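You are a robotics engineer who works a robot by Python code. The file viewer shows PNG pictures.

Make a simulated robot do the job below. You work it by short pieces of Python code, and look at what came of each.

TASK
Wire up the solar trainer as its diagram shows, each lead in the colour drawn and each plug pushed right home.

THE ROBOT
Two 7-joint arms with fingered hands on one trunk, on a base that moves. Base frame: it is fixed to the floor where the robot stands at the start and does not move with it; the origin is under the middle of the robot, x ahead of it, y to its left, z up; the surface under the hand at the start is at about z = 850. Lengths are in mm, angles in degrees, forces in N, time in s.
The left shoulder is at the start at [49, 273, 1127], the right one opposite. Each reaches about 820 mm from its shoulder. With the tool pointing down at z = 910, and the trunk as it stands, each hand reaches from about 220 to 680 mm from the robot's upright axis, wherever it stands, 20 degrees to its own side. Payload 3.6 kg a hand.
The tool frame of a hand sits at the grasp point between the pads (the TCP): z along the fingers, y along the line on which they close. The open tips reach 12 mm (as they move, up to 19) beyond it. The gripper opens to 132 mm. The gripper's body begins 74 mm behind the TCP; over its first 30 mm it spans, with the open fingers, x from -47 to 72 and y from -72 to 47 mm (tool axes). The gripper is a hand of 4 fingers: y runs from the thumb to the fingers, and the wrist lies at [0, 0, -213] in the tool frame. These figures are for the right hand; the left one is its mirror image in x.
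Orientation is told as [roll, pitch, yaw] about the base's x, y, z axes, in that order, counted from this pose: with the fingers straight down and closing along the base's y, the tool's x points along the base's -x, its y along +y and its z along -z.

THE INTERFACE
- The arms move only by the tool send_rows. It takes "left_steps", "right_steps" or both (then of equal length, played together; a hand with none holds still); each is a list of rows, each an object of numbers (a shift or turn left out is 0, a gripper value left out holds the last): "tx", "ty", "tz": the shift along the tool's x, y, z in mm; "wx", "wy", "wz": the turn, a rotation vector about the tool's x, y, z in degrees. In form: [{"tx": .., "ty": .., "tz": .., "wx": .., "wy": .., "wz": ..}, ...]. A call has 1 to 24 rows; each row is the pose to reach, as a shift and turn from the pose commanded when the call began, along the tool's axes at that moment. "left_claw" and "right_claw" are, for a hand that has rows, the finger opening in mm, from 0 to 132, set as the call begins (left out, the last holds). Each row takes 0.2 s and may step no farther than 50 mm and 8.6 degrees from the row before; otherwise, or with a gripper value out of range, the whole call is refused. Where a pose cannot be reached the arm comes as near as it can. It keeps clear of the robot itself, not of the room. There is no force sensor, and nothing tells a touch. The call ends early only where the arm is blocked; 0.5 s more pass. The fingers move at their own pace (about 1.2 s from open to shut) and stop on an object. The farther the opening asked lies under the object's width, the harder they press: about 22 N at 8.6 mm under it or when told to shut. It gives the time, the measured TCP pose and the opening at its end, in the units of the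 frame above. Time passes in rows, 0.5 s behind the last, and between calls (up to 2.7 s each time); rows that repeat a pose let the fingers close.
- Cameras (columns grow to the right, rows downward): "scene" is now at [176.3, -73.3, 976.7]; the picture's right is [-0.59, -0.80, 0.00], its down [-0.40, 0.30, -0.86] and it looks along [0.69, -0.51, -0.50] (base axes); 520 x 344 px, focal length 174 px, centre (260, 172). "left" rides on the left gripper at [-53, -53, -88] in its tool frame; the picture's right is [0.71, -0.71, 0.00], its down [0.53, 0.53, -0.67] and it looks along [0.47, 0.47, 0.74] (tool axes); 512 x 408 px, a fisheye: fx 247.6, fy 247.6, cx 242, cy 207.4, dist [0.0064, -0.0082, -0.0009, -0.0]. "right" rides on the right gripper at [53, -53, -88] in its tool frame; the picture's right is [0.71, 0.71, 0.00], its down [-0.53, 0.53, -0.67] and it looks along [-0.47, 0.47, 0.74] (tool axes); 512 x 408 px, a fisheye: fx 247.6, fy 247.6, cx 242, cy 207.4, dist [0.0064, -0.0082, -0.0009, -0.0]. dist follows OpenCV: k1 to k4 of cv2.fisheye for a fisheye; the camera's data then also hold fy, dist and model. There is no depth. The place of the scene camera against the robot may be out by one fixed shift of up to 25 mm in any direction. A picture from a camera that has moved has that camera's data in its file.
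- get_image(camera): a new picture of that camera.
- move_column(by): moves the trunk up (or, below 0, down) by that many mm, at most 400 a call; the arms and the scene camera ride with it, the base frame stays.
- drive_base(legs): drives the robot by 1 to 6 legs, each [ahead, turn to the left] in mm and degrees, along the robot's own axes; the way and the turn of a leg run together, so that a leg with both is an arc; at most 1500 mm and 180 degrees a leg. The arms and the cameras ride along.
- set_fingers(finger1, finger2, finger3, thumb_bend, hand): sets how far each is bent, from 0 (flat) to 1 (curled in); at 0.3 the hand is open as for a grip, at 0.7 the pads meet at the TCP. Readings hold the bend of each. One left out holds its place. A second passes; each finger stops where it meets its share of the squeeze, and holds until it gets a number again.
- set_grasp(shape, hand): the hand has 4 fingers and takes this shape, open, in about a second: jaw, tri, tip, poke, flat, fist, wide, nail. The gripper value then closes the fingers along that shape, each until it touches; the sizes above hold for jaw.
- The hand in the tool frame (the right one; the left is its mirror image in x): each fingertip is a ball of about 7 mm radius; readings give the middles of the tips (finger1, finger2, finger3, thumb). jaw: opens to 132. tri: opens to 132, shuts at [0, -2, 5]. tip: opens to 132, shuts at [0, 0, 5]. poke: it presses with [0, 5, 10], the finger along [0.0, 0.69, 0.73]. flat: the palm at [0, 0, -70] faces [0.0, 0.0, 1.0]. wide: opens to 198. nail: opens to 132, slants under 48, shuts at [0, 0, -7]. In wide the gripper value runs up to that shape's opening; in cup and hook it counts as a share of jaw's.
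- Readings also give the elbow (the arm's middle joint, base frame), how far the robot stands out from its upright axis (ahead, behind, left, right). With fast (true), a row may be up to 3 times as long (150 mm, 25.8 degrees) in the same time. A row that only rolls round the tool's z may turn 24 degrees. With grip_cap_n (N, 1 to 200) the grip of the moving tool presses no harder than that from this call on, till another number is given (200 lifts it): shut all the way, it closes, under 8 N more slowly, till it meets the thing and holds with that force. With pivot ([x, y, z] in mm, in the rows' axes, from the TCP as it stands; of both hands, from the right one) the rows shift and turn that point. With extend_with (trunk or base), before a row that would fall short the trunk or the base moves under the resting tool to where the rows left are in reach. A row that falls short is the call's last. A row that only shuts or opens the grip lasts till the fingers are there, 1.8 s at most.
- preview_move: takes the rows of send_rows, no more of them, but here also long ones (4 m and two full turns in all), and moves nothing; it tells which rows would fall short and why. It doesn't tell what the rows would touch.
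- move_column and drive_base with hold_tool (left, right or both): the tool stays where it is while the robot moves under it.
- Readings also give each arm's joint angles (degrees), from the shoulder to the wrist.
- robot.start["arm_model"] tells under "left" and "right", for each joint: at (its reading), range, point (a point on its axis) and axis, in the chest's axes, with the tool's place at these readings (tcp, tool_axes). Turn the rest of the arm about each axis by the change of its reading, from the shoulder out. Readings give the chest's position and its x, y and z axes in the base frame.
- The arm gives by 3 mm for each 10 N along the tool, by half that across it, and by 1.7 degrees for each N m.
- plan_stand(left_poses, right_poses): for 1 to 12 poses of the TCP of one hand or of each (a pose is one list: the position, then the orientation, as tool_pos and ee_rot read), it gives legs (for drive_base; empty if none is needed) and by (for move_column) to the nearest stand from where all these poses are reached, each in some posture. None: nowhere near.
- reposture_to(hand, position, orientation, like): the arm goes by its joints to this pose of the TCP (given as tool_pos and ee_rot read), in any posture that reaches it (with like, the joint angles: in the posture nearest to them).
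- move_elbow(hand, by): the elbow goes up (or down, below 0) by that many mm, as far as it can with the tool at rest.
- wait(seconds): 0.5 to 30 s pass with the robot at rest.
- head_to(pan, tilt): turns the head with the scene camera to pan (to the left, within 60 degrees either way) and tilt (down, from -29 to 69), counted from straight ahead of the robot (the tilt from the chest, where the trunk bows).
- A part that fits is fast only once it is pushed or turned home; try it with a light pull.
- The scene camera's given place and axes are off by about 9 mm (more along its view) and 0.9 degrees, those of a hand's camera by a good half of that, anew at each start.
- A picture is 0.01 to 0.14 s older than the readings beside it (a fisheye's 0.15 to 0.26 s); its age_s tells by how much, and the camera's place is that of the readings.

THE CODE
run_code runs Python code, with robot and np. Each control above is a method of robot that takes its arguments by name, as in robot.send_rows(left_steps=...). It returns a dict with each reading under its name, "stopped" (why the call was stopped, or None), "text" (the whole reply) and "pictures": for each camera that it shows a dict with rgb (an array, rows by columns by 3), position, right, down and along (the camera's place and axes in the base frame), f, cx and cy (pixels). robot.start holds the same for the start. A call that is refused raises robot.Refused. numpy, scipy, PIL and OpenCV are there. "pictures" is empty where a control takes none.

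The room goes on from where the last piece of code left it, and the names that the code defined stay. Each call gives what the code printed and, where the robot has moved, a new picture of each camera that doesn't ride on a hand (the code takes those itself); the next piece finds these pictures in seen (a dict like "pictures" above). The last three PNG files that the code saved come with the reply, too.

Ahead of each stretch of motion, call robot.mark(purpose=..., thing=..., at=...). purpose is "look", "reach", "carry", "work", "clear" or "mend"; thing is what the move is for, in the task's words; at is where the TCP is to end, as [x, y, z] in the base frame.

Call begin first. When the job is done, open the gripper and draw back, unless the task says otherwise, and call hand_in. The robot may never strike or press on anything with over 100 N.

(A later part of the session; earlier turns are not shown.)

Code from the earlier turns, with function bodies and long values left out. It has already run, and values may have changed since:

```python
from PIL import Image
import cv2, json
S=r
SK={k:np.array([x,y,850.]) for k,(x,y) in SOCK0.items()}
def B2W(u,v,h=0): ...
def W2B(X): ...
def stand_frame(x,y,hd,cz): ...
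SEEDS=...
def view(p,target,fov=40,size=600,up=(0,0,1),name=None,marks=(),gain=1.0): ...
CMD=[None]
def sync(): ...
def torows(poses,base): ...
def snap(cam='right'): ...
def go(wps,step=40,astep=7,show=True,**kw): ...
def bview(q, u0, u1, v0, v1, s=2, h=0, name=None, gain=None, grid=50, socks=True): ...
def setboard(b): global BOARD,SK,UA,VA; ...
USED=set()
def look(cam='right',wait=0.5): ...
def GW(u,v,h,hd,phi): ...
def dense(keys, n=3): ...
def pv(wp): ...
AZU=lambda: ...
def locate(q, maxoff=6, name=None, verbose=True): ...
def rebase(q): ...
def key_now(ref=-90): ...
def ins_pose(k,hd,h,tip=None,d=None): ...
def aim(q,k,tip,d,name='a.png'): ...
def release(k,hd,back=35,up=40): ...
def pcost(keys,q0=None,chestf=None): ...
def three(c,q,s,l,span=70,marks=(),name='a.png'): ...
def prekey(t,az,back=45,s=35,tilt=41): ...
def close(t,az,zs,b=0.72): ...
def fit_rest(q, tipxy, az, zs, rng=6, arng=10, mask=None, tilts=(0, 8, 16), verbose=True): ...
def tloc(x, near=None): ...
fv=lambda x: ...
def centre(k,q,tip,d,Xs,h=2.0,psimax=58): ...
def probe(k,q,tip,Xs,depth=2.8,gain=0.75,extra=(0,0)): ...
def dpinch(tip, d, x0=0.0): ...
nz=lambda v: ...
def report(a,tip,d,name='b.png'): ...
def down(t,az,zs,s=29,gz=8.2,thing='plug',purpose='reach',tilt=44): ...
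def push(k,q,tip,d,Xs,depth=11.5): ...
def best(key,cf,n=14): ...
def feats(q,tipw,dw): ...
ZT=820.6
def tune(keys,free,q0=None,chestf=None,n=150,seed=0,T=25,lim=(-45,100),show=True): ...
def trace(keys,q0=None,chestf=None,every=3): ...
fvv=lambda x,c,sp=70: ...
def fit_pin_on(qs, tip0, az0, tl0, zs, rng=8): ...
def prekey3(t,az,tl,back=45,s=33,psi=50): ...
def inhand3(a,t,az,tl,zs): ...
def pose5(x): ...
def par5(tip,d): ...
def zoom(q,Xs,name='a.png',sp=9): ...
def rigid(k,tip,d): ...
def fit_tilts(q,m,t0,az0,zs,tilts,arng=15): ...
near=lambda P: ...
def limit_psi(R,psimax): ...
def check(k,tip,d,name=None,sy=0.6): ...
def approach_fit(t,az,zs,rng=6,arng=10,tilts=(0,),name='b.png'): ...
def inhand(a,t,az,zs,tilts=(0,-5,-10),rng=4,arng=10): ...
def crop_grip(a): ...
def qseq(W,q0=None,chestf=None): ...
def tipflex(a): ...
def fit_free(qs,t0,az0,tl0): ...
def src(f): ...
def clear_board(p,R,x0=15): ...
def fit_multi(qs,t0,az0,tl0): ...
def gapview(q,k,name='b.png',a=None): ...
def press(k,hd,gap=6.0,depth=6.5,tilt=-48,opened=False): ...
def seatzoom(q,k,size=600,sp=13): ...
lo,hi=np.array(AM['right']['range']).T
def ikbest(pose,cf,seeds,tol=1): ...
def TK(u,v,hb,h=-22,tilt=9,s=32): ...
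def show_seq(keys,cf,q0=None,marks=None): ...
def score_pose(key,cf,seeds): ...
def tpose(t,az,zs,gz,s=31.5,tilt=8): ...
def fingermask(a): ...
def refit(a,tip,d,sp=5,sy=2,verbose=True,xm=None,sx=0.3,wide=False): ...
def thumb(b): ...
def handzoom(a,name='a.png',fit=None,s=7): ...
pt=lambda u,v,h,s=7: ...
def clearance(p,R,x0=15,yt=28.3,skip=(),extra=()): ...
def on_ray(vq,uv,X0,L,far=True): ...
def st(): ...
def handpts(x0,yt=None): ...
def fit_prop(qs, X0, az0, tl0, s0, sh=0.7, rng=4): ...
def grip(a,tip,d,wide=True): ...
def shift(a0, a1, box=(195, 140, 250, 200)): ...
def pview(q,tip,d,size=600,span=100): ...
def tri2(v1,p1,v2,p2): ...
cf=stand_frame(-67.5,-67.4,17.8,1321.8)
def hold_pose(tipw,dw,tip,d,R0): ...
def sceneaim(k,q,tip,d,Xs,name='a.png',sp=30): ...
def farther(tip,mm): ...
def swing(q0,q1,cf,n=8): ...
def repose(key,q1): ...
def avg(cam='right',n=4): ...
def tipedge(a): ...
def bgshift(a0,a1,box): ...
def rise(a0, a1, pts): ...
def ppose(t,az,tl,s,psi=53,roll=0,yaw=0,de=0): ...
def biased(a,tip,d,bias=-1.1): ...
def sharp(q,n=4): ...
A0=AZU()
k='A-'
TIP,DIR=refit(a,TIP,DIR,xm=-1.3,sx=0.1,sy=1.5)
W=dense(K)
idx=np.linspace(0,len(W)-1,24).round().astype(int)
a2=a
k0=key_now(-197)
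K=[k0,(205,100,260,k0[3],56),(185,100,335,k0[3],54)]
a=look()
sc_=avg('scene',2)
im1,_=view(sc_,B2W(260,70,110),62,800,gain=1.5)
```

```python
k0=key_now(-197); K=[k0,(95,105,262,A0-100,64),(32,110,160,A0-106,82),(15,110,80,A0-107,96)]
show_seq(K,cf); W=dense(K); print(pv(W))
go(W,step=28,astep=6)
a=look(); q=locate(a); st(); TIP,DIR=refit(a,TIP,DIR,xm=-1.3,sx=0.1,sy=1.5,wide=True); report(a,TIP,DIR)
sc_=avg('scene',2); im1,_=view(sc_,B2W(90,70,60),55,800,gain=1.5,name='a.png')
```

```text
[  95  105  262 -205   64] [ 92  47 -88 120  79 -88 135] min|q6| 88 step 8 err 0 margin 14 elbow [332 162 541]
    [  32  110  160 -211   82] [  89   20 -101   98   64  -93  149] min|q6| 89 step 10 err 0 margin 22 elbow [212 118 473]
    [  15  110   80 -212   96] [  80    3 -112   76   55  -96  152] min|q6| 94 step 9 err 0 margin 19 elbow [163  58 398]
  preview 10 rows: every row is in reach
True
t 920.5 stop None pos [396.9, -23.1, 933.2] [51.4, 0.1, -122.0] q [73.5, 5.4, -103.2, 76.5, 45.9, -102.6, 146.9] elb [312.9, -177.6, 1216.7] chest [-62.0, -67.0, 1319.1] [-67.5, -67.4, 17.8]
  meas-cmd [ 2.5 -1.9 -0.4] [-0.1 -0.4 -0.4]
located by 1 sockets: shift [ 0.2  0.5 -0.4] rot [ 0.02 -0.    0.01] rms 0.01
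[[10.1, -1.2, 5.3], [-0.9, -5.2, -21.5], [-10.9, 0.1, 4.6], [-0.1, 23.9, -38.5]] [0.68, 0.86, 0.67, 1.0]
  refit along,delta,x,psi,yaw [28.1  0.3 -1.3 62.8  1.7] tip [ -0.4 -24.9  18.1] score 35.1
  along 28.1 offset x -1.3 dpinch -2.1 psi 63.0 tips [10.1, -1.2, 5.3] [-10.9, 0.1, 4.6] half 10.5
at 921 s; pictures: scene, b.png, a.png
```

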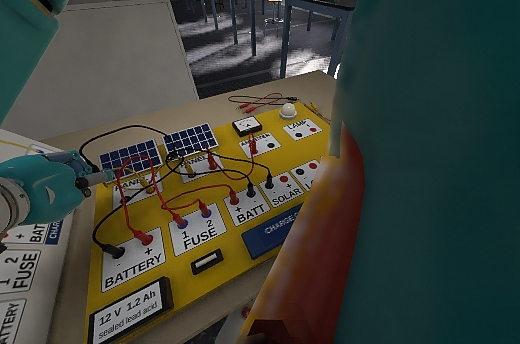

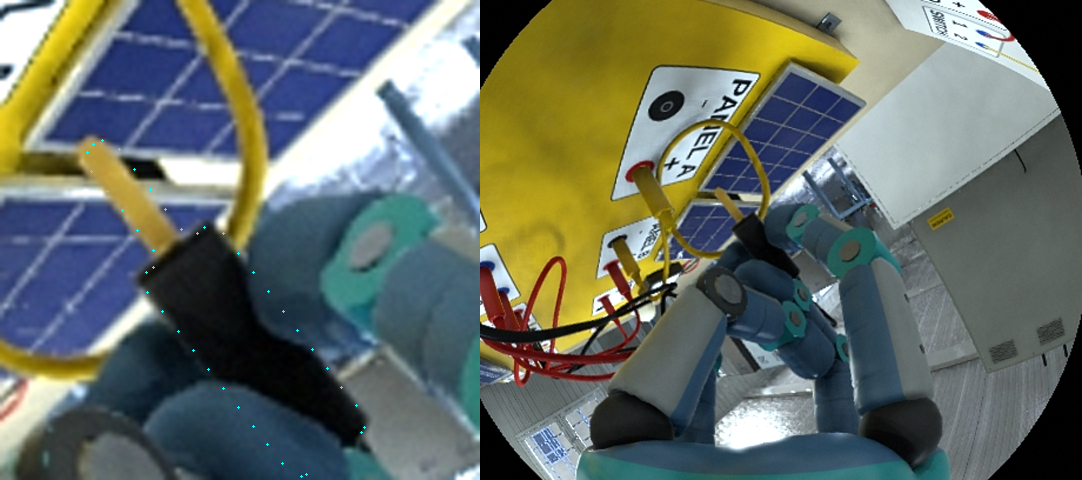

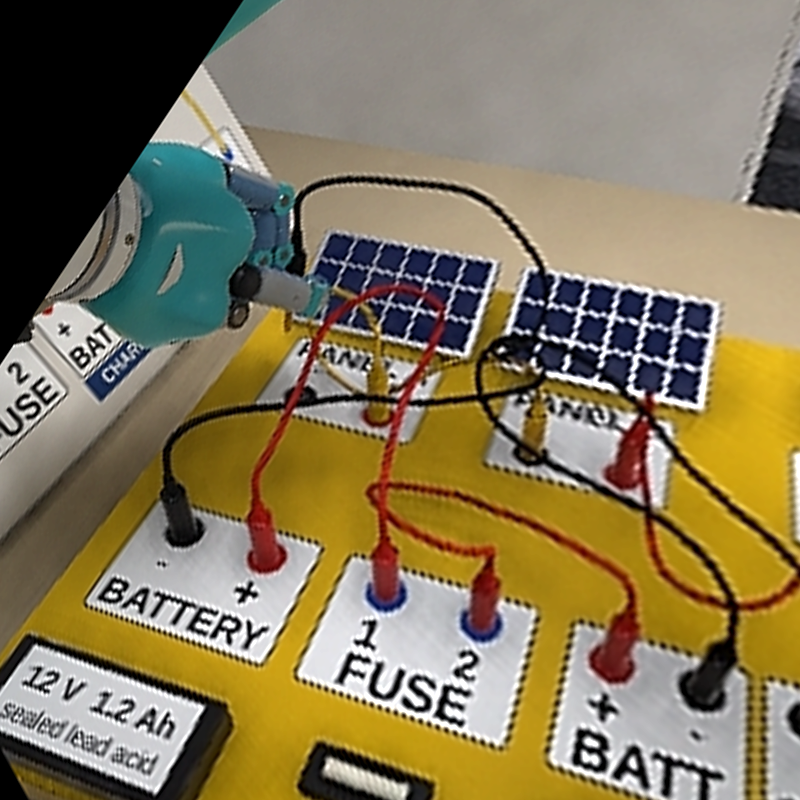

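```python
hd=AZU()-112; rebase(q)
p,R=ins_pose(k,hd,12); R=limit_psi(R,55); p=SK[k]+[0,0,12]-R@TIP
print(clearance(p,R,x0=11),clearance(p-[0,0,17],R,x0=11),pv([(p,R),(p-[0,0,17],R)]))
go([(p,R)],step=12,astep=4,show=False)
a=look(); q=locate(a); st(); print(S['right_joint angles']); aa=sharp(q); T1,D1=refit(aa,TIP,DIR,xm=-1.3,sx=0.1,sy=2,wide=True); Xs=aim(q,k,T1,D1,'a.png'); report(a,T1,D1)
```

```text
preview 2 rows: every row is in reach
[('BATTERY-', (19.3, 'palm')), ('A+', (23.9, 'f3')), ('board', (32.3, 'f1'))] [('BATTERY-', (4.4, 'palm')), ('board', (15.3, 'f1')), ('A+', (23.8, 'f3'))] True
located by 1 sockets: shift [-0.1  0.3 -0.9] rot [ 0.03 -0.01  0.  ] rms 0.01
[[10.1, -1.2, 5.3], [-0.9, -5.2, -21.5], [-10.9, 0.1, 4.6], [-0.1, 23.9, -38.5]] [0.68, 0.86, 0.67, 1.0]
[68.8, -2.9, -106.8, 59.5, 45.7, -100.3, 144.9]
  refit along,delta,x,psi,yaw [27.7  0.4 -1.3 66.2  2.9] tip [  0.1 -25.2  16.5] score 39.8
pin - hole [-0.55  1.29 12.95] lean [-8.3  7.9]
  along 27.6 offset x -1.3 dpinch -2.1 psi 66.0 tips [10.1, -1.2, 5.3] [-10.9, 0.1, 4.6] half 10.5
at 923 s; pictures: scene, a.png, b.png
```

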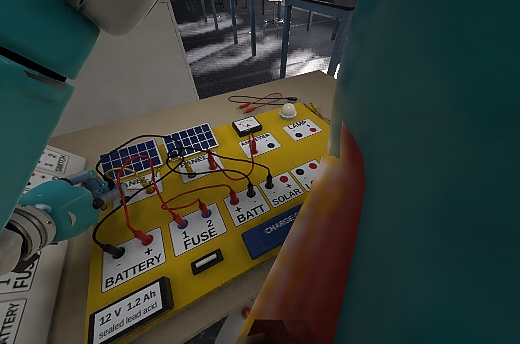

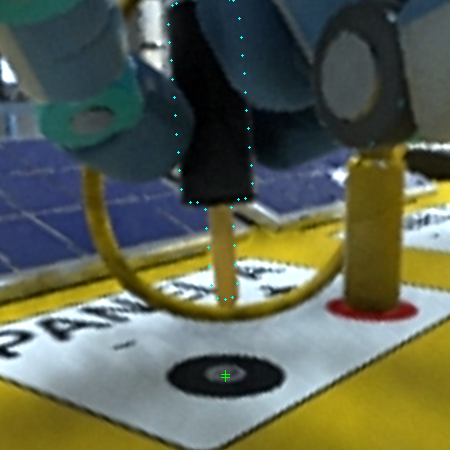

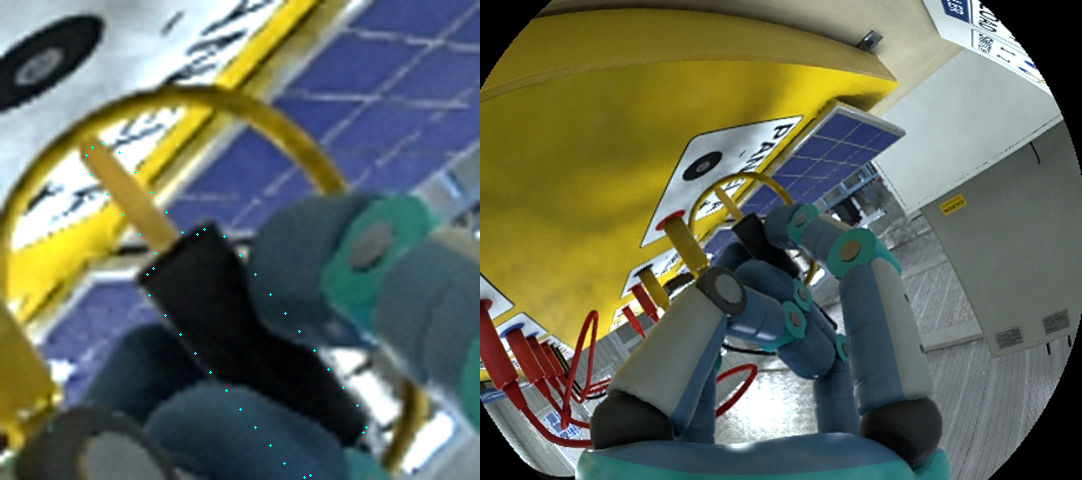

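```python
a=snap('right'); q=locate(a); Xs=aim(q,k,TIP,DIR,'b.png')
Image.fromarray(cv2.resize(a['rgb'],None,fx=2,fy=2,interpolation=cv2.INTER_CUBIC)).save('a.png')
sceneaim(k,q,TIP,DIR,Xs,'c.png',sp=60)
print(k,hd,TIP,DIR,T1,D1)
```

```text
located by 1 sockets: shift [-0.1  0.3 -0.9] rot [ 0.03 -0.01  0.  ] rms 0.01
pin - hole [ 0.27 -0.02 12.28] lean [-6.4  5. ]
px per mm 5.8 right is [ 0.26 -0.97  0.  ]
A- -216.60331436043242 [ -0.43812185 -24.9028397   18.07372043] [ 0.03031849 -0.88920152  0.45651008] [  0.11947368 -25.17506908  16.50388846] [ 0.05106762 -0.91357478  0.40345164]
at 923 s; pictures: b.png, a.png, c.png
```

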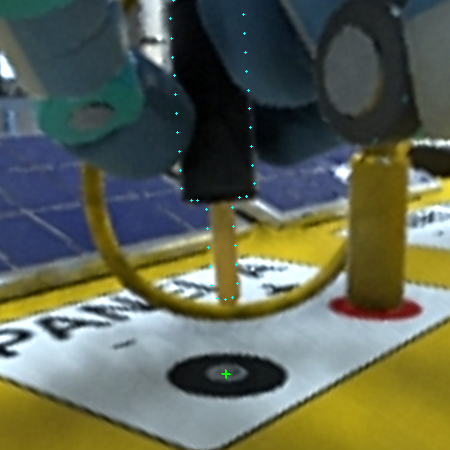

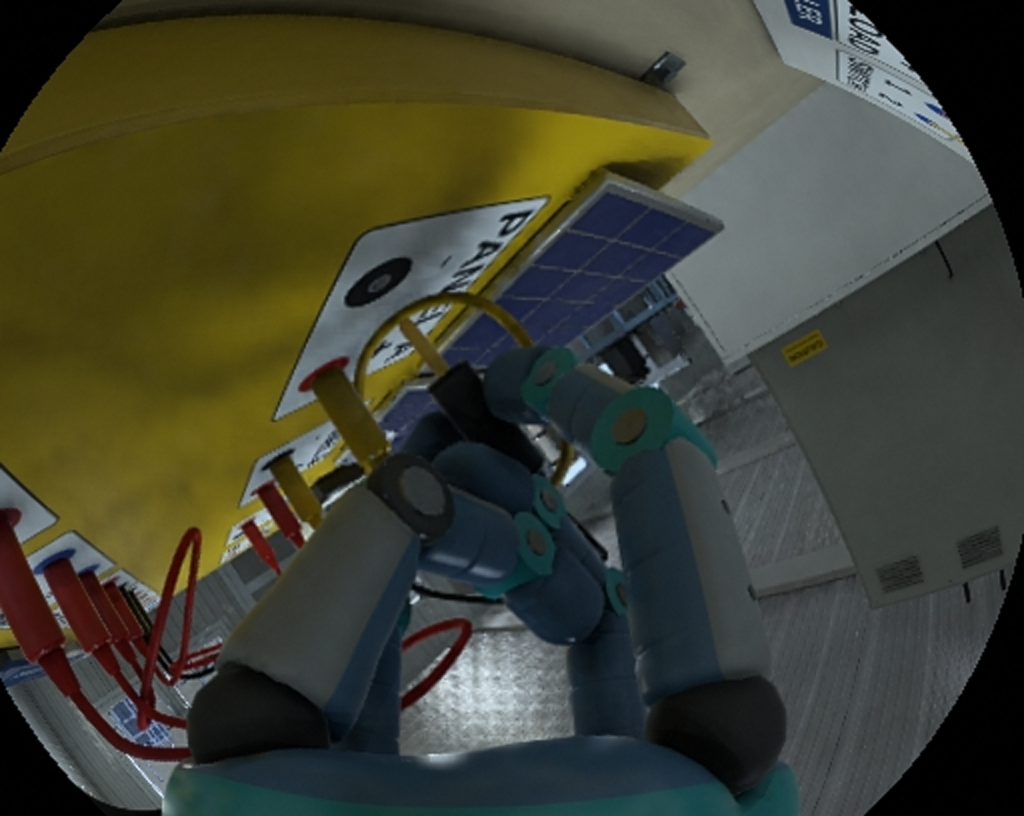

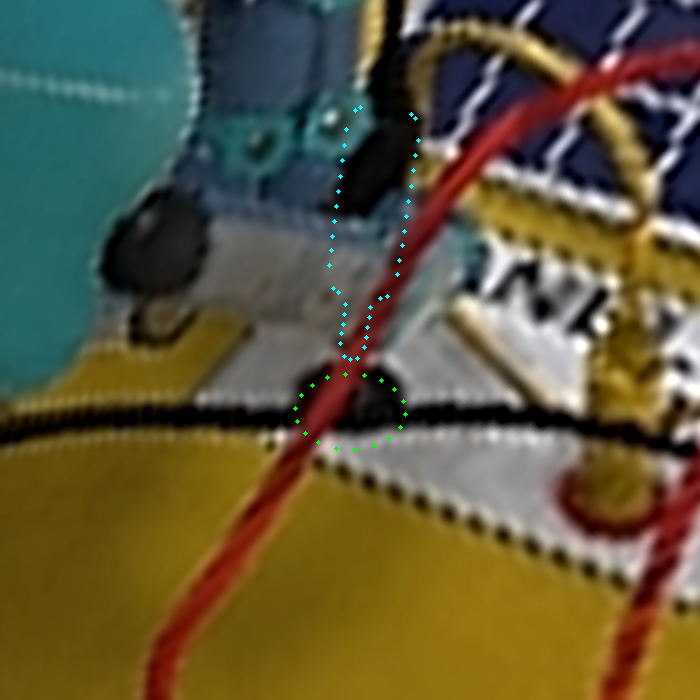

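```python
TIP=(TIP+T1)/2; DIR=(DIR+D1); DIR/=np.linalg.norm(DIR)
centre(k,q,TIP,DIR,Xs,2.8,psimax=55.5)
a=look(); q=locate(a); Xs=aim(q,k,TIP,DIR,'b.png')
sceneaim(k,q,TIP,DIR,Xs,'a.png',sp=40)
print(S['right_fingertips'])
```

```text
located by 1 sockets: shift [ 0.1  0.5 -1.4] rot [ 0.04 -0.02  0.  ] rms 0.02
pin - hole [ 0.23 -1.21  2.54] lean [-7.   5.4]
px per mm 8.8 right is [ 0.26 -0.97  0.  ]
[[10.1, -1.2, 5.3], [-0.9, -5.2, -21.5], [-10.9, 0.1, 4.6], [-0.1, 23.9, -38.5]]
at 925 s; pictures: scene, b.png, a.png
```

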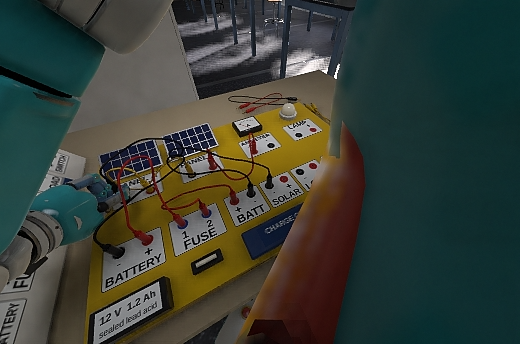

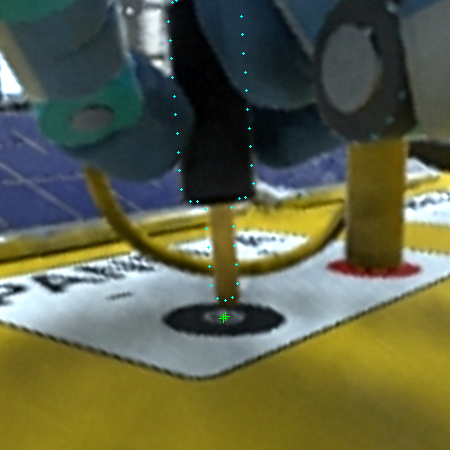

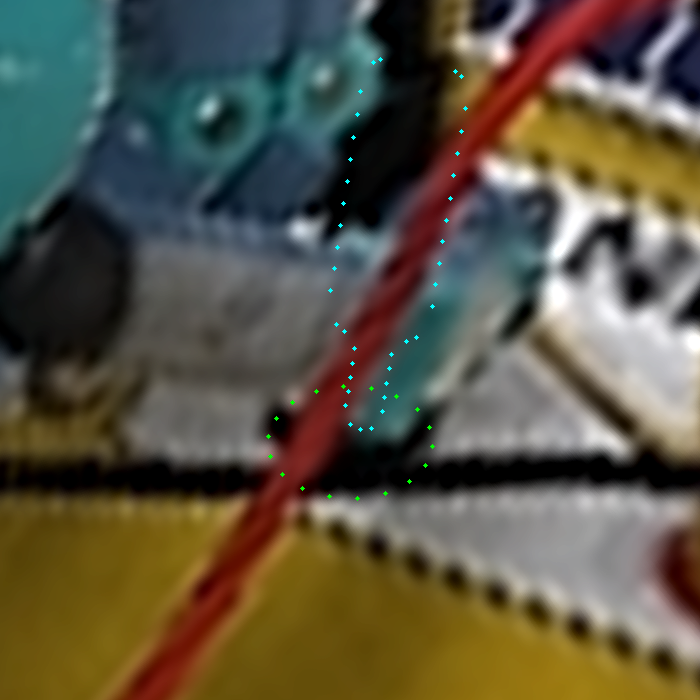

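```python
d=DIR; a,q2=probe(k,q,TIP,Xs,depth=3,gain=0.9)
```

```text
located by 1 sockets: shift [ 0.   0.3 -1.3] rot [ 0.04 -0.02  0.  ] rms 0.02
  pin - hole if rigid [-0.8  0.6 -2.8] tips [10.1, -1.2, 5.3] [-10.9, 0.1, 4.6]
at 926 s; pictures: scene, b.png
```

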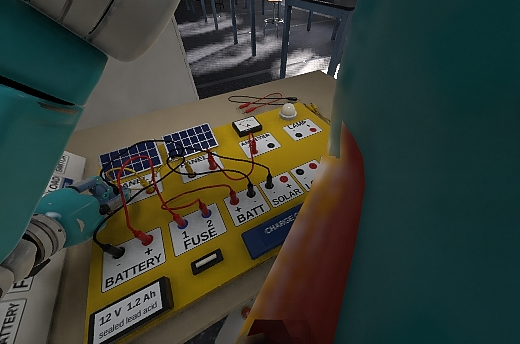

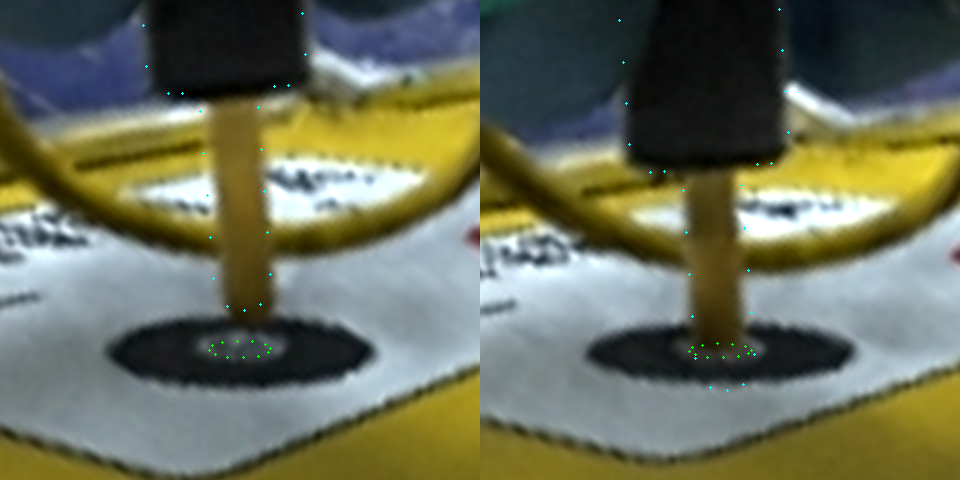

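```python
a,q3,dep=push(k,q2,TIP,DIR,Xs,7.5); gapview(q3,k,'a.png',a=a)
```

```text
straighten by [-2.2  1.7  0. ]
located by 1 sockets: shift [ 0.7  0.4 -0.7] rot [0.03 0.01 0.  ] rms 0.01
  depth if rigid 7.5 tips [10.1, -1.2, 5.3] [-10.9, 0.1, 4.6] camera [-77.  36.  22.]
at 928 s; pictures: scene, b.png, a.png
```

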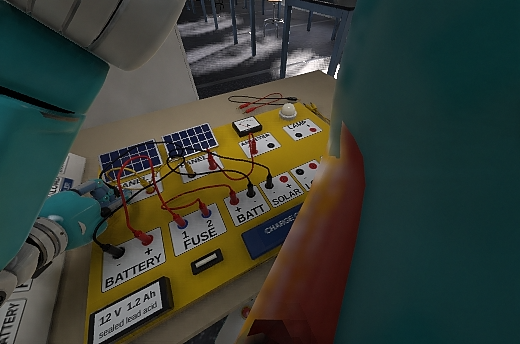

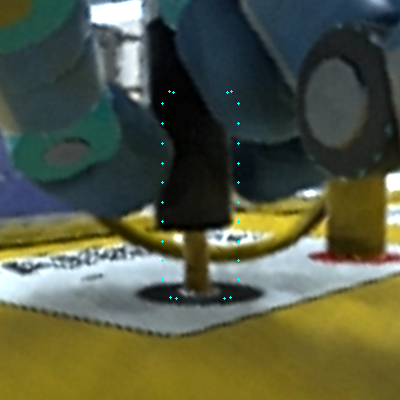

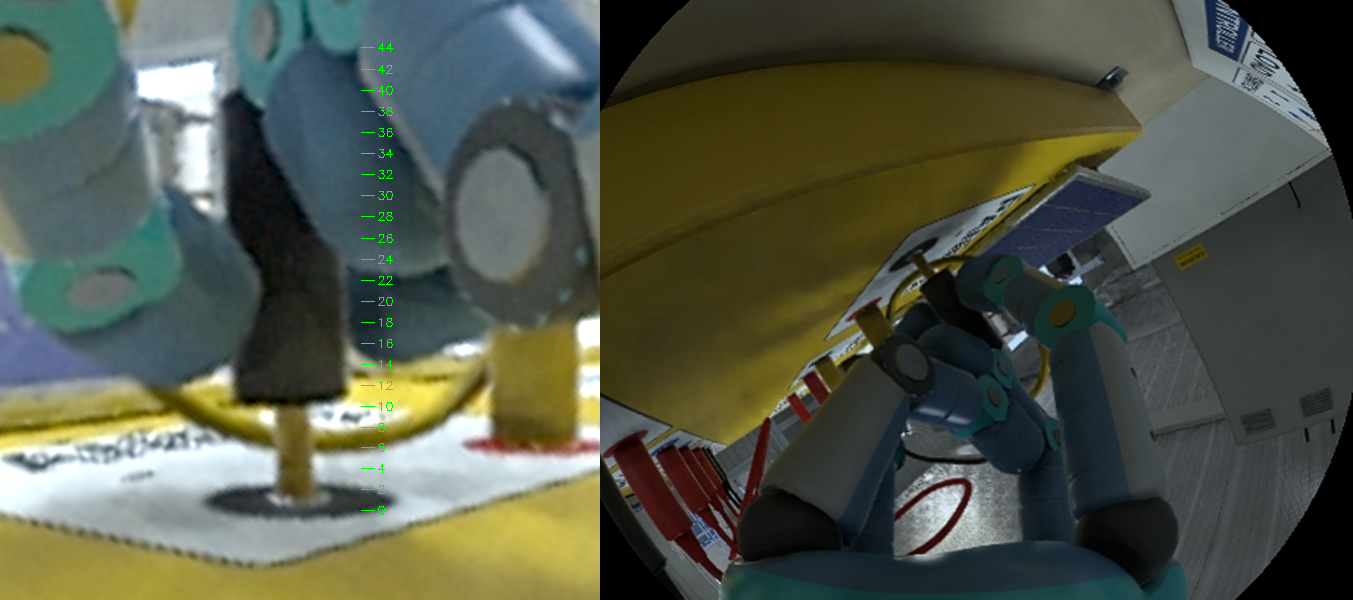

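```python
rebase(q3); q=press(k,hd,10.3)
```

```text
tips [6.1, 0.1, 3.6] [-6.1, 0.3, 4.1]
located by 1 sockets: shift [-0.4 -0.1 -0.1] rot [-0.   -0.02 -0.  ] rms 0.01
  give [-1.   2.5  5.9] tips [3.2, -0.1, 3.2] [-2.5, 0.3, 1.7]
at 933 s; pictures: scene, b.png
```

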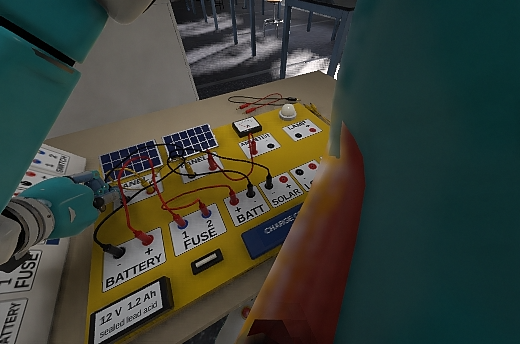

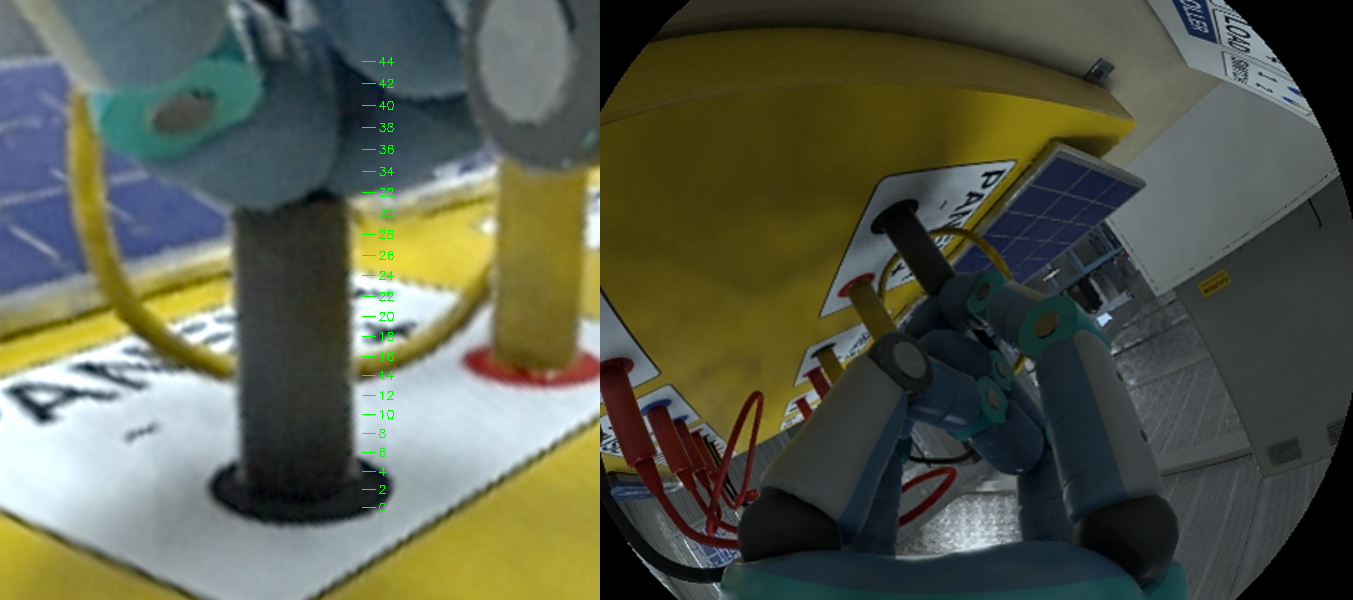

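```python
q=release(k,hd); gapview(q,k,'b.png',a=snap('right')); print(USED); print(S['right_joints'] if 'right_joints' in S else [x for x in S if 'joint' in x])
```

```text
no sockets seen
{'B-', 'B+', 'A-', 'A+', 'SOLAR-', 'F2', 'BATTERY+', 'BATTERY-', 'F1', 'AM+', 'BATT+', 'BATT-'}
['left_joint angles', 'right_joint angles']
at 937 s; pictures: scene, b.png
```

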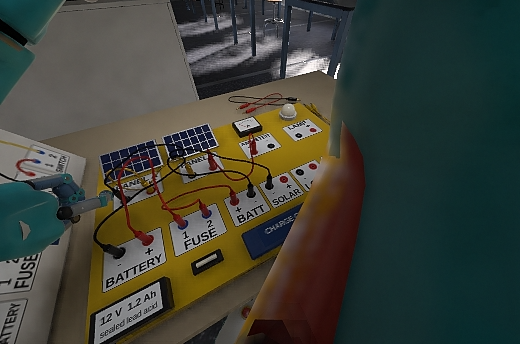

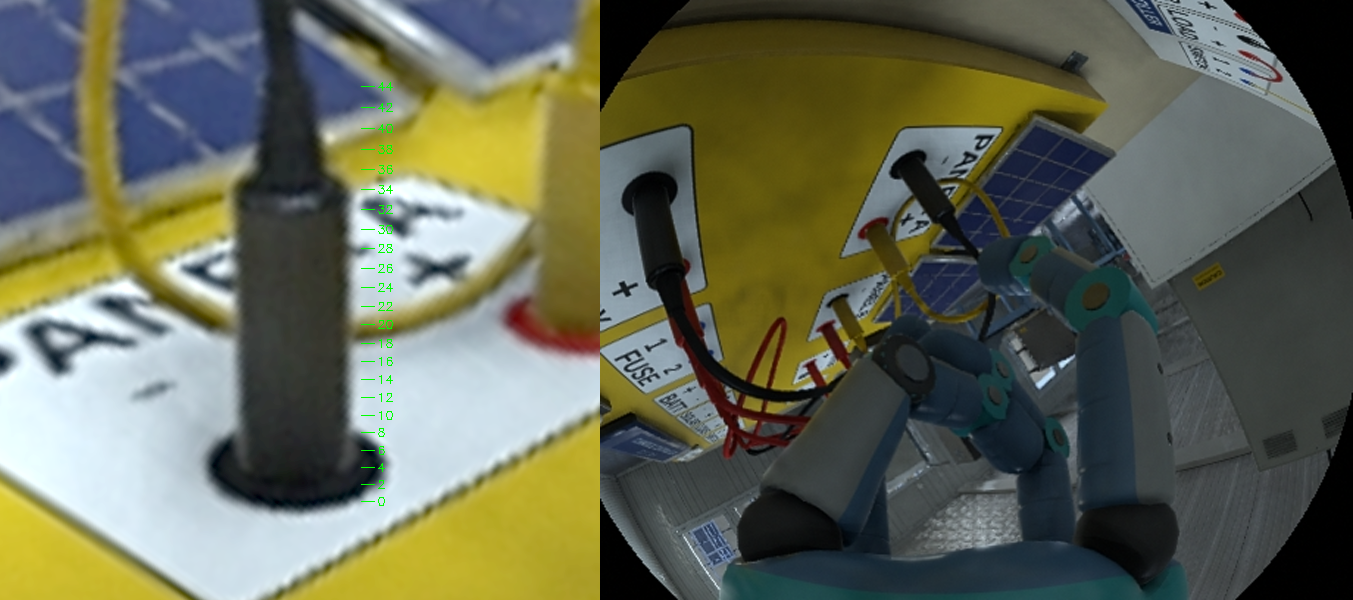

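```python
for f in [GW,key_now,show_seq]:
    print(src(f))
print(BOARD, UA, VA, AZU()); print(key_now())
for nm,X in dict(base=[-67.5,-67.4,0],chest=S['chest position']).items(): print(nm,W2B(np.array(X,float)).round())
a=avg('left'); Image.fromarray(cv2.resize(a['rgb'],None,fx=2,fy=2,interpolation=cv2.INTER_CUBIC)).save('a.png')
sc=avg('scene'); Image.fromarray(cv2.resize(sc['rgb'],None,fx=2.5,fy=2.5,interpolation=cv2.INTER_CUBIC)).save('b.png')
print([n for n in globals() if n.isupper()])
```

```text
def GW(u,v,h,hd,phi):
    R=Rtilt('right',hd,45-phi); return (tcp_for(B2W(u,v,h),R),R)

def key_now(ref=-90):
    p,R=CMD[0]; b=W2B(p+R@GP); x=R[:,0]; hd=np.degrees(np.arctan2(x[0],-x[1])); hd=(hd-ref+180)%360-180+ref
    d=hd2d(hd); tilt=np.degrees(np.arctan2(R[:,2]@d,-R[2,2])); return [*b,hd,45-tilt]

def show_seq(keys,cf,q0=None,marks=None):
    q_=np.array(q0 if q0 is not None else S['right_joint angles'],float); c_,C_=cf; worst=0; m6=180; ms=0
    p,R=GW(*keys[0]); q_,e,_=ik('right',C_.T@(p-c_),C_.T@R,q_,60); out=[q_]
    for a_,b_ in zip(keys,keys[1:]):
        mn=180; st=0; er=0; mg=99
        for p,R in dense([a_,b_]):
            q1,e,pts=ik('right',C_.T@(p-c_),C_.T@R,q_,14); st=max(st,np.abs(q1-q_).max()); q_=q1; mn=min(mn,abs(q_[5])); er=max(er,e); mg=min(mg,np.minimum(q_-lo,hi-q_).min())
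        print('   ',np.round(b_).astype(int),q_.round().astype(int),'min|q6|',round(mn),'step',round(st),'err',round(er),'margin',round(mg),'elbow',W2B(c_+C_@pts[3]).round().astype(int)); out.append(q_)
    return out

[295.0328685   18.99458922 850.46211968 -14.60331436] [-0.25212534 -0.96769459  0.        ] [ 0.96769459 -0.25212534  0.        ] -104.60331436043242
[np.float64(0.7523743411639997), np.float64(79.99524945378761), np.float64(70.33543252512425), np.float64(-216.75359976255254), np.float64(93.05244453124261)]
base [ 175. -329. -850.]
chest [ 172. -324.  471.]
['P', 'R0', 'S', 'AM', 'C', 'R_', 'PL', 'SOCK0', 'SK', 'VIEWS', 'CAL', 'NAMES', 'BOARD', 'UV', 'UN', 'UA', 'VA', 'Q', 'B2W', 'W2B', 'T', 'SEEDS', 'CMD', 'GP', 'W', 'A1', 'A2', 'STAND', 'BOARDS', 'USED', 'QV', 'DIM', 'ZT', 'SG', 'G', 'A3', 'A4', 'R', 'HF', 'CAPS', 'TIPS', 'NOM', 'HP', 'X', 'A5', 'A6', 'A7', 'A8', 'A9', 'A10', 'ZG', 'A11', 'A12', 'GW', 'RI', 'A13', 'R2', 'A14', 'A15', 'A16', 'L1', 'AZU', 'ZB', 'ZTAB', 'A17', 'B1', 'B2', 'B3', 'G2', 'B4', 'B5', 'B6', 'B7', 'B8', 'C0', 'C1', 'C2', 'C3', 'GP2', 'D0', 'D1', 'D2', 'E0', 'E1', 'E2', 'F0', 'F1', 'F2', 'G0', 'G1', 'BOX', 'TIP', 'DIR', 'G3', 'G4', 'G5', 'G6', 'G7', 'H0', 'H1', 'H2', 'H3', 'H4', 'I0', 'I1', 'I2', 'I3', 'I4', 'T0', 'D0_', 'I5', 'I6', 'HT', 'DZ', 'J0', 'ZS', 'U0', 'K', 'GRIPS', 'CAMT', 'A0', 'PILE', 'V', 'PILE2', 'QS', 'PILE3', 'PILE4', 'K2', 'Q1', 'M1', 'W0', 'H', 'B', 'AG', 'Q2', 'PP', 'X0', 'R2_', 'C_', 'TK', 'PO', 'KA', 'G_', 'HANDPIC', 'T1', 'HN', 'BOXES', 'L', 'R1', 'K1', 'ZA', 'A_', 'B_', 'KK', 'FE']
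at 937 s; pictures: a.png, b.png
```

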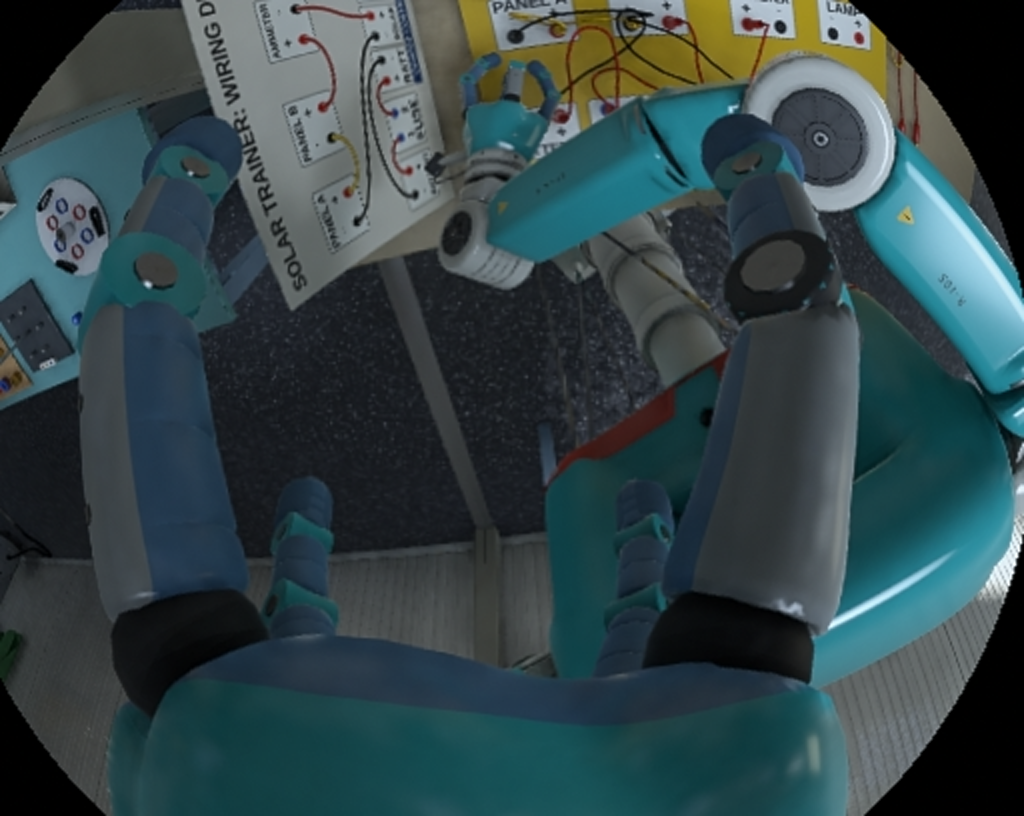

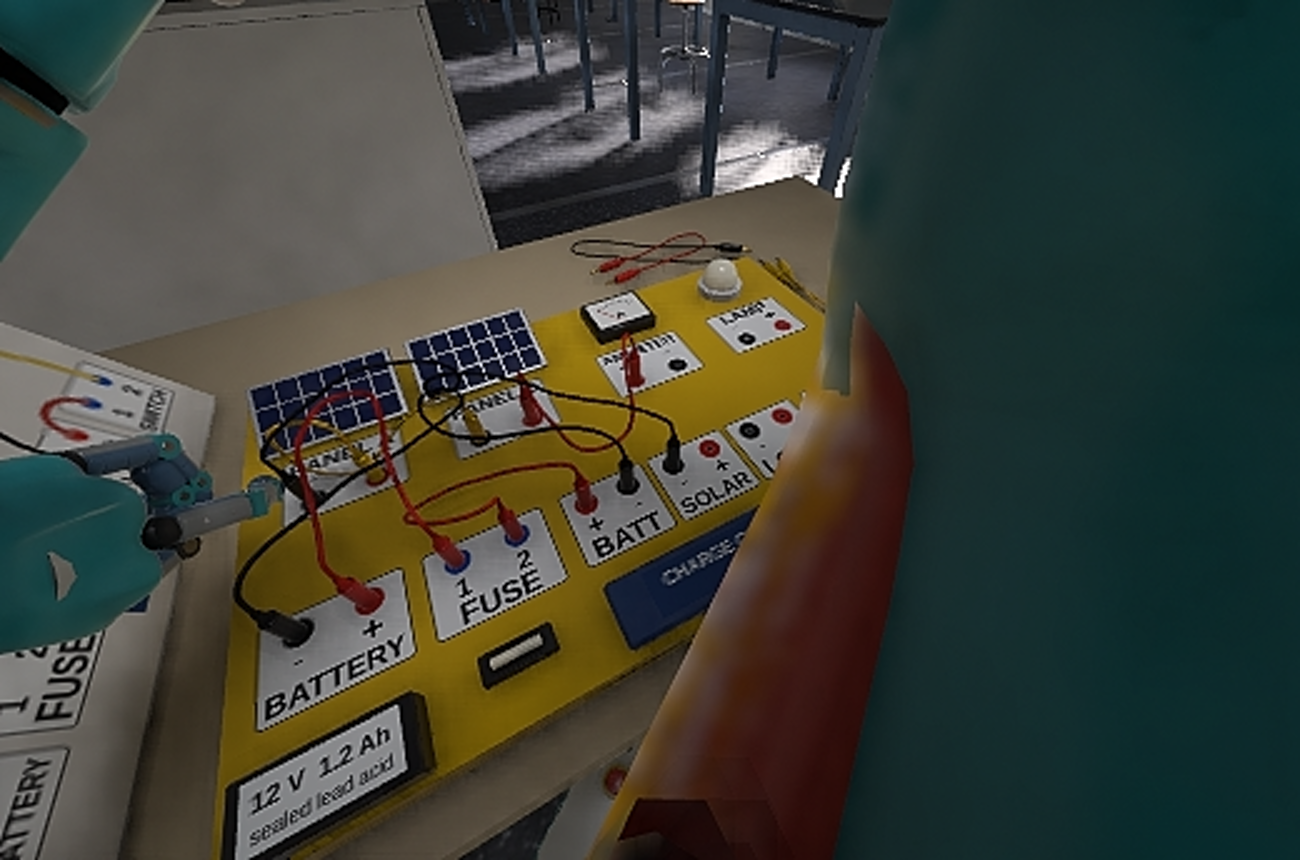

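```python
print(lo,hi)
cf=stand_frame(-67.5,-67.4,17.8,1321); A=AZU()
K=[key_now(-216),(-5,60,170,-216.75,85),(200,200,170,-250,45),(400,324,30,A+185-360,9),(400,324,-21,A+185-360,9),(400,320,20,A+185-360,9),(410,262,15,A+90-360,9),(410,262,-5,A+90-360,43),(410,262,70,A+90-360,55),(363,110,45,A+45-360,98),(363,110,20,A+45-360,98)]
out=show_seq(K,cf)
for hdb in (15,30,45,60,75,90,105,120):
    p_,R_=GW(363,110,19,A+hdb,100); print(hdb,'AM-',clearance(p_,R_,x0=12), 'SOLAR+',clearance(*GW(333,0,19,A+hdb,100),x0=12,extra=['AM-']))
sc=avg('scene',6); bview(sc,300,700,230,520,s=3,h=ZT-BOARD[2],name='a.png')
```

```text
[ -66.  -23. -147.    2. -164. -115. -172.] [170. 147. 147. 144. 164. 115. 172.]
    [  -5   60  170 -217   85] [  84    9  -92   87   63 -107  152] min|q6| 105 step 7 err 0 margin 8 elbow [171  79 434]
    [ 200  200  170 -250   45] [ 69  67 -81 107  85 -73 143] min|q6| 73 step 8 err 0 margin 12 elbow [473 158 475]
    [ 400  324   30 -280    9] [ 28  67 -55  49 135 -59  76] min|q6| 49 step 16 err 0 margin 29 elbow [559  92 361]
    [ 400  324  -21 -280    9] [ 29  54 -48  29 129 -65  67] min|q6| 61 step 12 err 0 margin 27 elbow [510  94 314]
    [ 400  320   20 -280    9] [ 23  63 -43  48 125 -62  78] min|q6| 62 step 11 err 0 margin 37 elbow [558  82 341]
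    [ 410  262   15 -375    9] [  67   73 -139  106  162   46  163] min|q6| 4 step 39 err 31 margin 2 elbow [521 140 464]
    [ 410  262   -5 -375   43] [  75   68 -145   83  162  -12  170] min|q6| 0 step 12 err 45 margin 2 elbow [486 154 479]
    [ 410  262   70 -375   55] [  82   71 -145   75  162  -40  170] min|q6| 26 step 15 err 54 margin 2 elbow [489 152 510]
    [ 363  110   45 -420   98] [ 26  74 -86  70 162 -68 170] min|q6| 42 step 13 err 149 margin 2 elbow [589  77 379]
    [ 363  110   20 -420   98] [ 25  65 -84  55 162 -76 170] min|q6| 71 step 9 err 146 margin 2 elbow [565  75 338]
15 AM- [('board', (6.9, 'camera')), ('lamp', (11.1, 'palm')), ('ammeter', (18.7, 'f3'))] SOLAR+ [('board', (6.9, 'camera')), ('SOLAR-', (23.7, 'f3')), ('dusk', (28.8, 'camera'))]
30 AM- [('lamp', (3.8, 'palm')), ('board', (6.9, 'camera')), ('ammeter', (15.9, 'f3'))] SOLAR+ [('board', (6.9, 'camera')), ('SOLAR-', (20.5, 'f3')), ('AM-', (33.9, 'f3'))]
45 AM- [('lamp', (2.2, 'palm')), ('board', (6.9, 'camera')), ('ammeter', (15.7, 'f3'))] SOLAR+ [('board', (6.9, 'camera')), ('AM-', (14.3, 'palm')), ('SOLAR-', (17.7, 'f3'))]
60 AM- [('lamp', (-20.3, 'camera')), ('board', (6.9, 'camera')), ('ammeter', (10.7, 'thumb'))] SOLAR+ [('AM-', (0.0, 'palm')), ('board', (6.9, 'camera')), ('SOLAR-', (15.3, 'f3'))]
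75 AM- [('lamp', (-14.7, 'camera')), ('ammeter', (-0.7, 'thumb')), ('board', (6.9, 'camera'))] SOLAR+ [('AM-', (-7.0, 'palm')), ('board', (6.9, 'camera')), ('AM+', (7.4, 'palm'))]
90 AM- [('ammeter', (-1.1, 'thumb')), ('board', (6.9, 'camera')), ('lamp', (13.0, 'camera'))] SOLAR+ [('AM-', (-4.4, 'camera')), ('AM+', (-1.7, 'palm')), ('SOLAR-', (5.5, 'f3'))]
105 AM- [('ammeter', (-9.2, 'camera')), ('AM+', (4.4, 'f3')), ('board', (6.9, 'camera'))] SOLAR+ [('AM-', (-18.5, 'camera')), ('AM+', (-6.9, 'palm')), ('SOLAR-', (-2.1, 'f3'))]
120 AM- [('ammeter', (-13.1, 'camera')), ('AM+', (-7.3, 'f3')), ('board', (6.9, 'camera'))] SOLAR+ [('AM+', (-12.3, 'camera')), ('SOLAR-', (-8.8, 'f3')), ('board', (6.9, 'camera'))]
at 937 s; pictures: a.png
```

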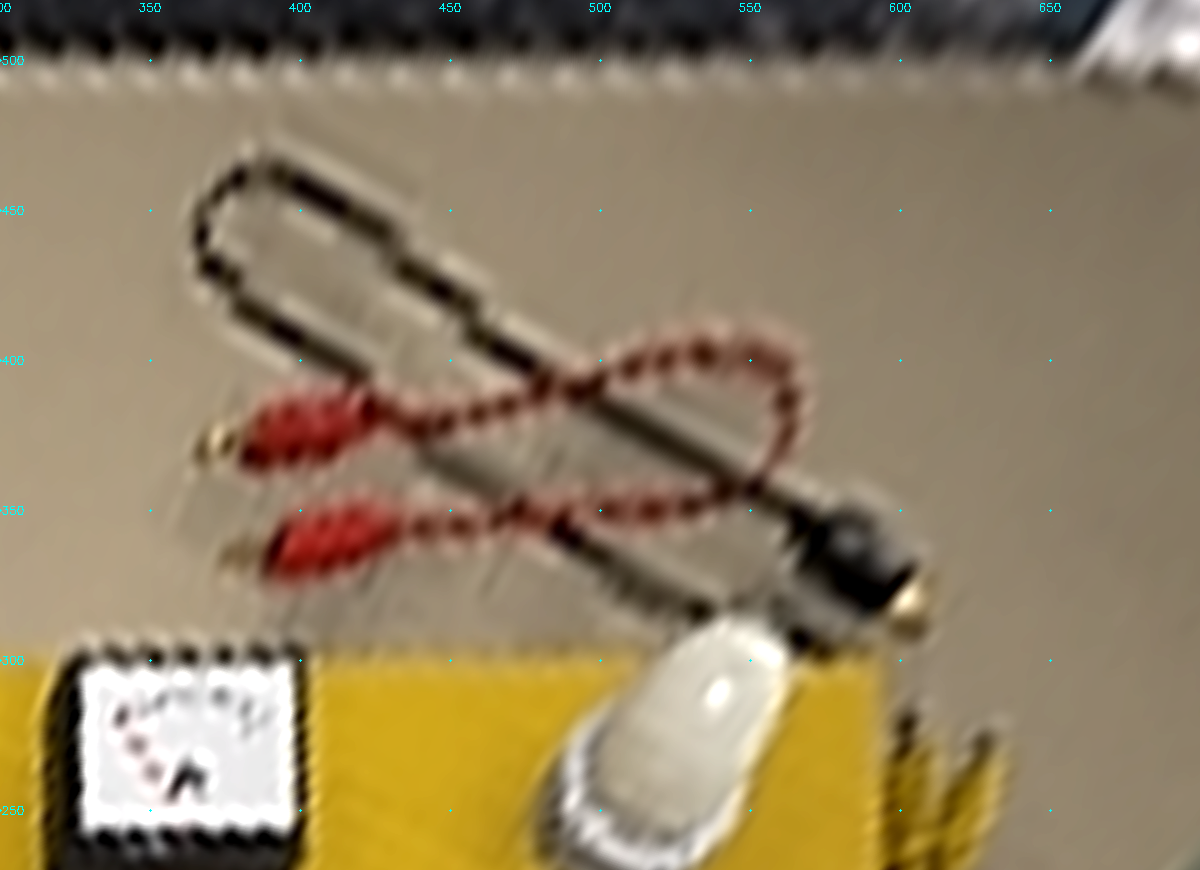

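```python
K=[key_now(-216),(-5,60,170,-216.75,85),(200,200,170,-250,45),(400,324,30,A+185-360,9),(400,324,-21,A+185-360,9),(400,320,45,A+185-360,12),(286,205,45,A+195-360,38),(286,205,15,A+195-360,38),(290,205,70,A+210-360,45),(330,180,110,A+280-360,60),(363,125,90,A-5,85),(363,110,45,A+10,98),(363,110,20,A+10,98)]
out=show_seq(K,cf)
for u_,v_ in ((363,110),(333,0),(453,110),(377,0),(415,0),(472,0),(503,110),(518,0)):
    print((u_,v_),ikbest(GW(u_,v_,22,A+10,98),cf,SEEDS+[out[-1]] if isinstance(SEEDS,list) else [out[-1]])[:3])
```

```text
[  -5   60  170 -217   85] [  84    9  -92   87   63 -107  152] min|q6| 105 step 7 err 0 margin 8 elbow [171  79 434]
    [ 200  200  170 -250   45] [ 69  67 -81 107  85 -73 143] min|q6| 73 step 8 err 0 margin 12 elbow [473 158 475]
    [ 400  324   30 -280    9] [ 28  67 -55  49 135 -59  76] min|q6| 49 step 16 err 0 margin 29 elbow [559  92 361]
    [ 400  324  -21 -280    9] [ 29  54 -48  29 129 -65  67] min|q6| 61 step 12 err 0 margin 27 elbow [510  94 314]
    [ 400  320   45 -280   12] [ 23  69 -45  58 123 -59  85] min|q6| 59 step 17 err 0 margin 38 elbow [575  82 366]
    [ 286  205   45 -270   38] [ 39  71 -68 101  75 -58 147] min|q6| 49 step 14 err 0 margin 25 elbow [547 114 399]
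    [ 286  205   15 -270   38] [ 37  67 -68  97  73 -56 145] min|q6| 56 step 2 err 0 margin 26 elbow [540 112 379]
    [ 290  205   70 -255   45] [ 43  71 -68 105  72 -67 138] min|q6| 60 step 4 err 0 margin 29 elbow [539 122 409]
    [ 330  180  110 -185   60] [ 44  86 -77 128  50 -60  88] min|q6| 60 step 5 err 0 margin 16 elbow [588  98 467]
    [ 363  125   90 -110   85] [ 17  99 -74 118  -4   9  57] min|q6| 2 step 7 err 0 margin 11 elbow [644  39 498]
    [363 110  45 -95  98] [  7  85 -66  98  -5  35  41] min|q6| 17 step 9 err 0 margin 32 elbow [643  35 423]
    [363 110  20 -95  98] [  7  81 -67  93  -6  36  40] min|q6| 35 step 3 err 0 margin 49 elbow [638  35 400]
(363, 110) [(0, -51, [6, 81, -64, 93, -8, 36, 42], [640, 32, 400]), (0, -51, [7, 81, -66, 93, -6, 36, 40], [638, 35, 402]), (0, -49, [-17, 65, -22, 92, -50, 47, 72], [660, -47, 335])]
(333, 0) [(0, -33, [-33, 59, -18, 111, -68, 37, 82], [679, -120, 329]), (0, -33, [-29, 66, -27, 111, -58, 30, 75], [682, -87, 349]), (0, -32, [-6, 81, -62, 112, -2, 18, 29], [660, 1, 395])]
(453, 110) [(0, -62, [-1, 84, -63, 82, -2, 50, 32], [655, 16, 413]), (0, -57, [-9, 81, -50, 82, -11, 50, 39], [664, -2, 402]), (0, -41, [-25, 65, -13, 81, -45, 60, 61], [674, -71, 345])]
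(377, 0) [(0, -36, [-13, 83, -57, 108, -1, 26, 26], [672, -14, 411]), (0, -36, [-12, 84, -60, 108, 1, 26, 23], [670, -9, 413]), (0, -35, [12, 86, -90, 109, 29, 29, -1], [644, 35, 426])]
(415, 0) [(0, -40, [-21, 84, -50, 104, -3, 32, 25], [682, -29, 420]), (0, -40, [-15, 86, -59, 104, 4, 32, 19], [676, -15, 425]), (0, -39, [15, 88, -98, 105, 30, 36, -4], [644, 37, 437])]
(472, 0) [(0, -46, [-20, 87, -58, 96, 6, 43, 15], [681, -22, 435]), (0, -34, [-32, 82, -39, 96, -8, 43, 26], [694, -55, 425]), (0, -24, [-42, 35, 19, 95, -78, 80, 69], [647, -227, 285])]
(503, 110) [(0, -56, [-4, 84, -63, 74, 0, 59, 29], [659, 9, 411]), (0, -52, [-14, 80, -45, 73, -12, 59, 37], [670, -15, 398]), (0, -40, [-26, 64, -10, 73, -44, 68, 55], [676, -77, 345])]
(518, 0) [(0, -44, [-22, 87, -59, 89, 7, 51, 12], [684, -27, 437]), (0, -25, [-41, 77, -27, 88, -18, 52, 31], [703, -88, 417]), (0, -24, [-40, 31, 29, 88, -82, 91, 64], [632, -229, 268])]
at 937 s; pictures: none, as the robot has not moved
```

```python
sync()
K=[key_now(-216),(-3,65,150,-216.75,88),(60,100,185,-222,72),(230,220,160,-255,40),(405,325,45,A+185-360,9)]
wp=dense(K); ok=pv(wp)
print(min((clearance(p_,R_,x0=20)[0] for p_,R_ in wp[2:]),key=lambda t:t[1][0]))
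if ok:
    robot.mark(purpose="reach",thing="red lead (AM- to SOLAR+), near plug",at=list(GW(400,324,-21,A+185-360,9)[0].round()))
    go(wp); a=look(); q=locate(sharp(a)); A0=q
    bview(q,300,620,230,480,s=3.5,h=ZT-BOARD[2]+5.7,name='a.png'); Image.fromarray(cv2.resize(q['rgb'],None,fx=2,fy=2,interpolation=cv2.INTER_CUBIC)).save('b.png'); print(S['right_joint angles'])
```

```text
preview 19 rows: every row is in reach
('board', (60.0, 'f3'))
t 940.9 stop None pos [507.7, -457.5, 898.3] [-36.0, -0.3, 170.6] q [24.5, 68.8, -48.1, 53.2, 130.2, -60.9, 79.6] elb [234.0, -557.1, 1215.3] chest [-63.0, -67.5, 1317.6] [-67.5, -67.4, 17.8]
  meas-cmd [ 0.8  0.3 -1.2] [0.  0.3 0.2]
located by 3 sockets: shift [-0.   0.2  0.9] rot [-0.07 -0.13  0.03] rms 0.07
[24.4, 68.7, -47.9, 53.0, 130.5, -61.0, 79.1]
at 941 s; pictures: scene, a.png, b.png
```

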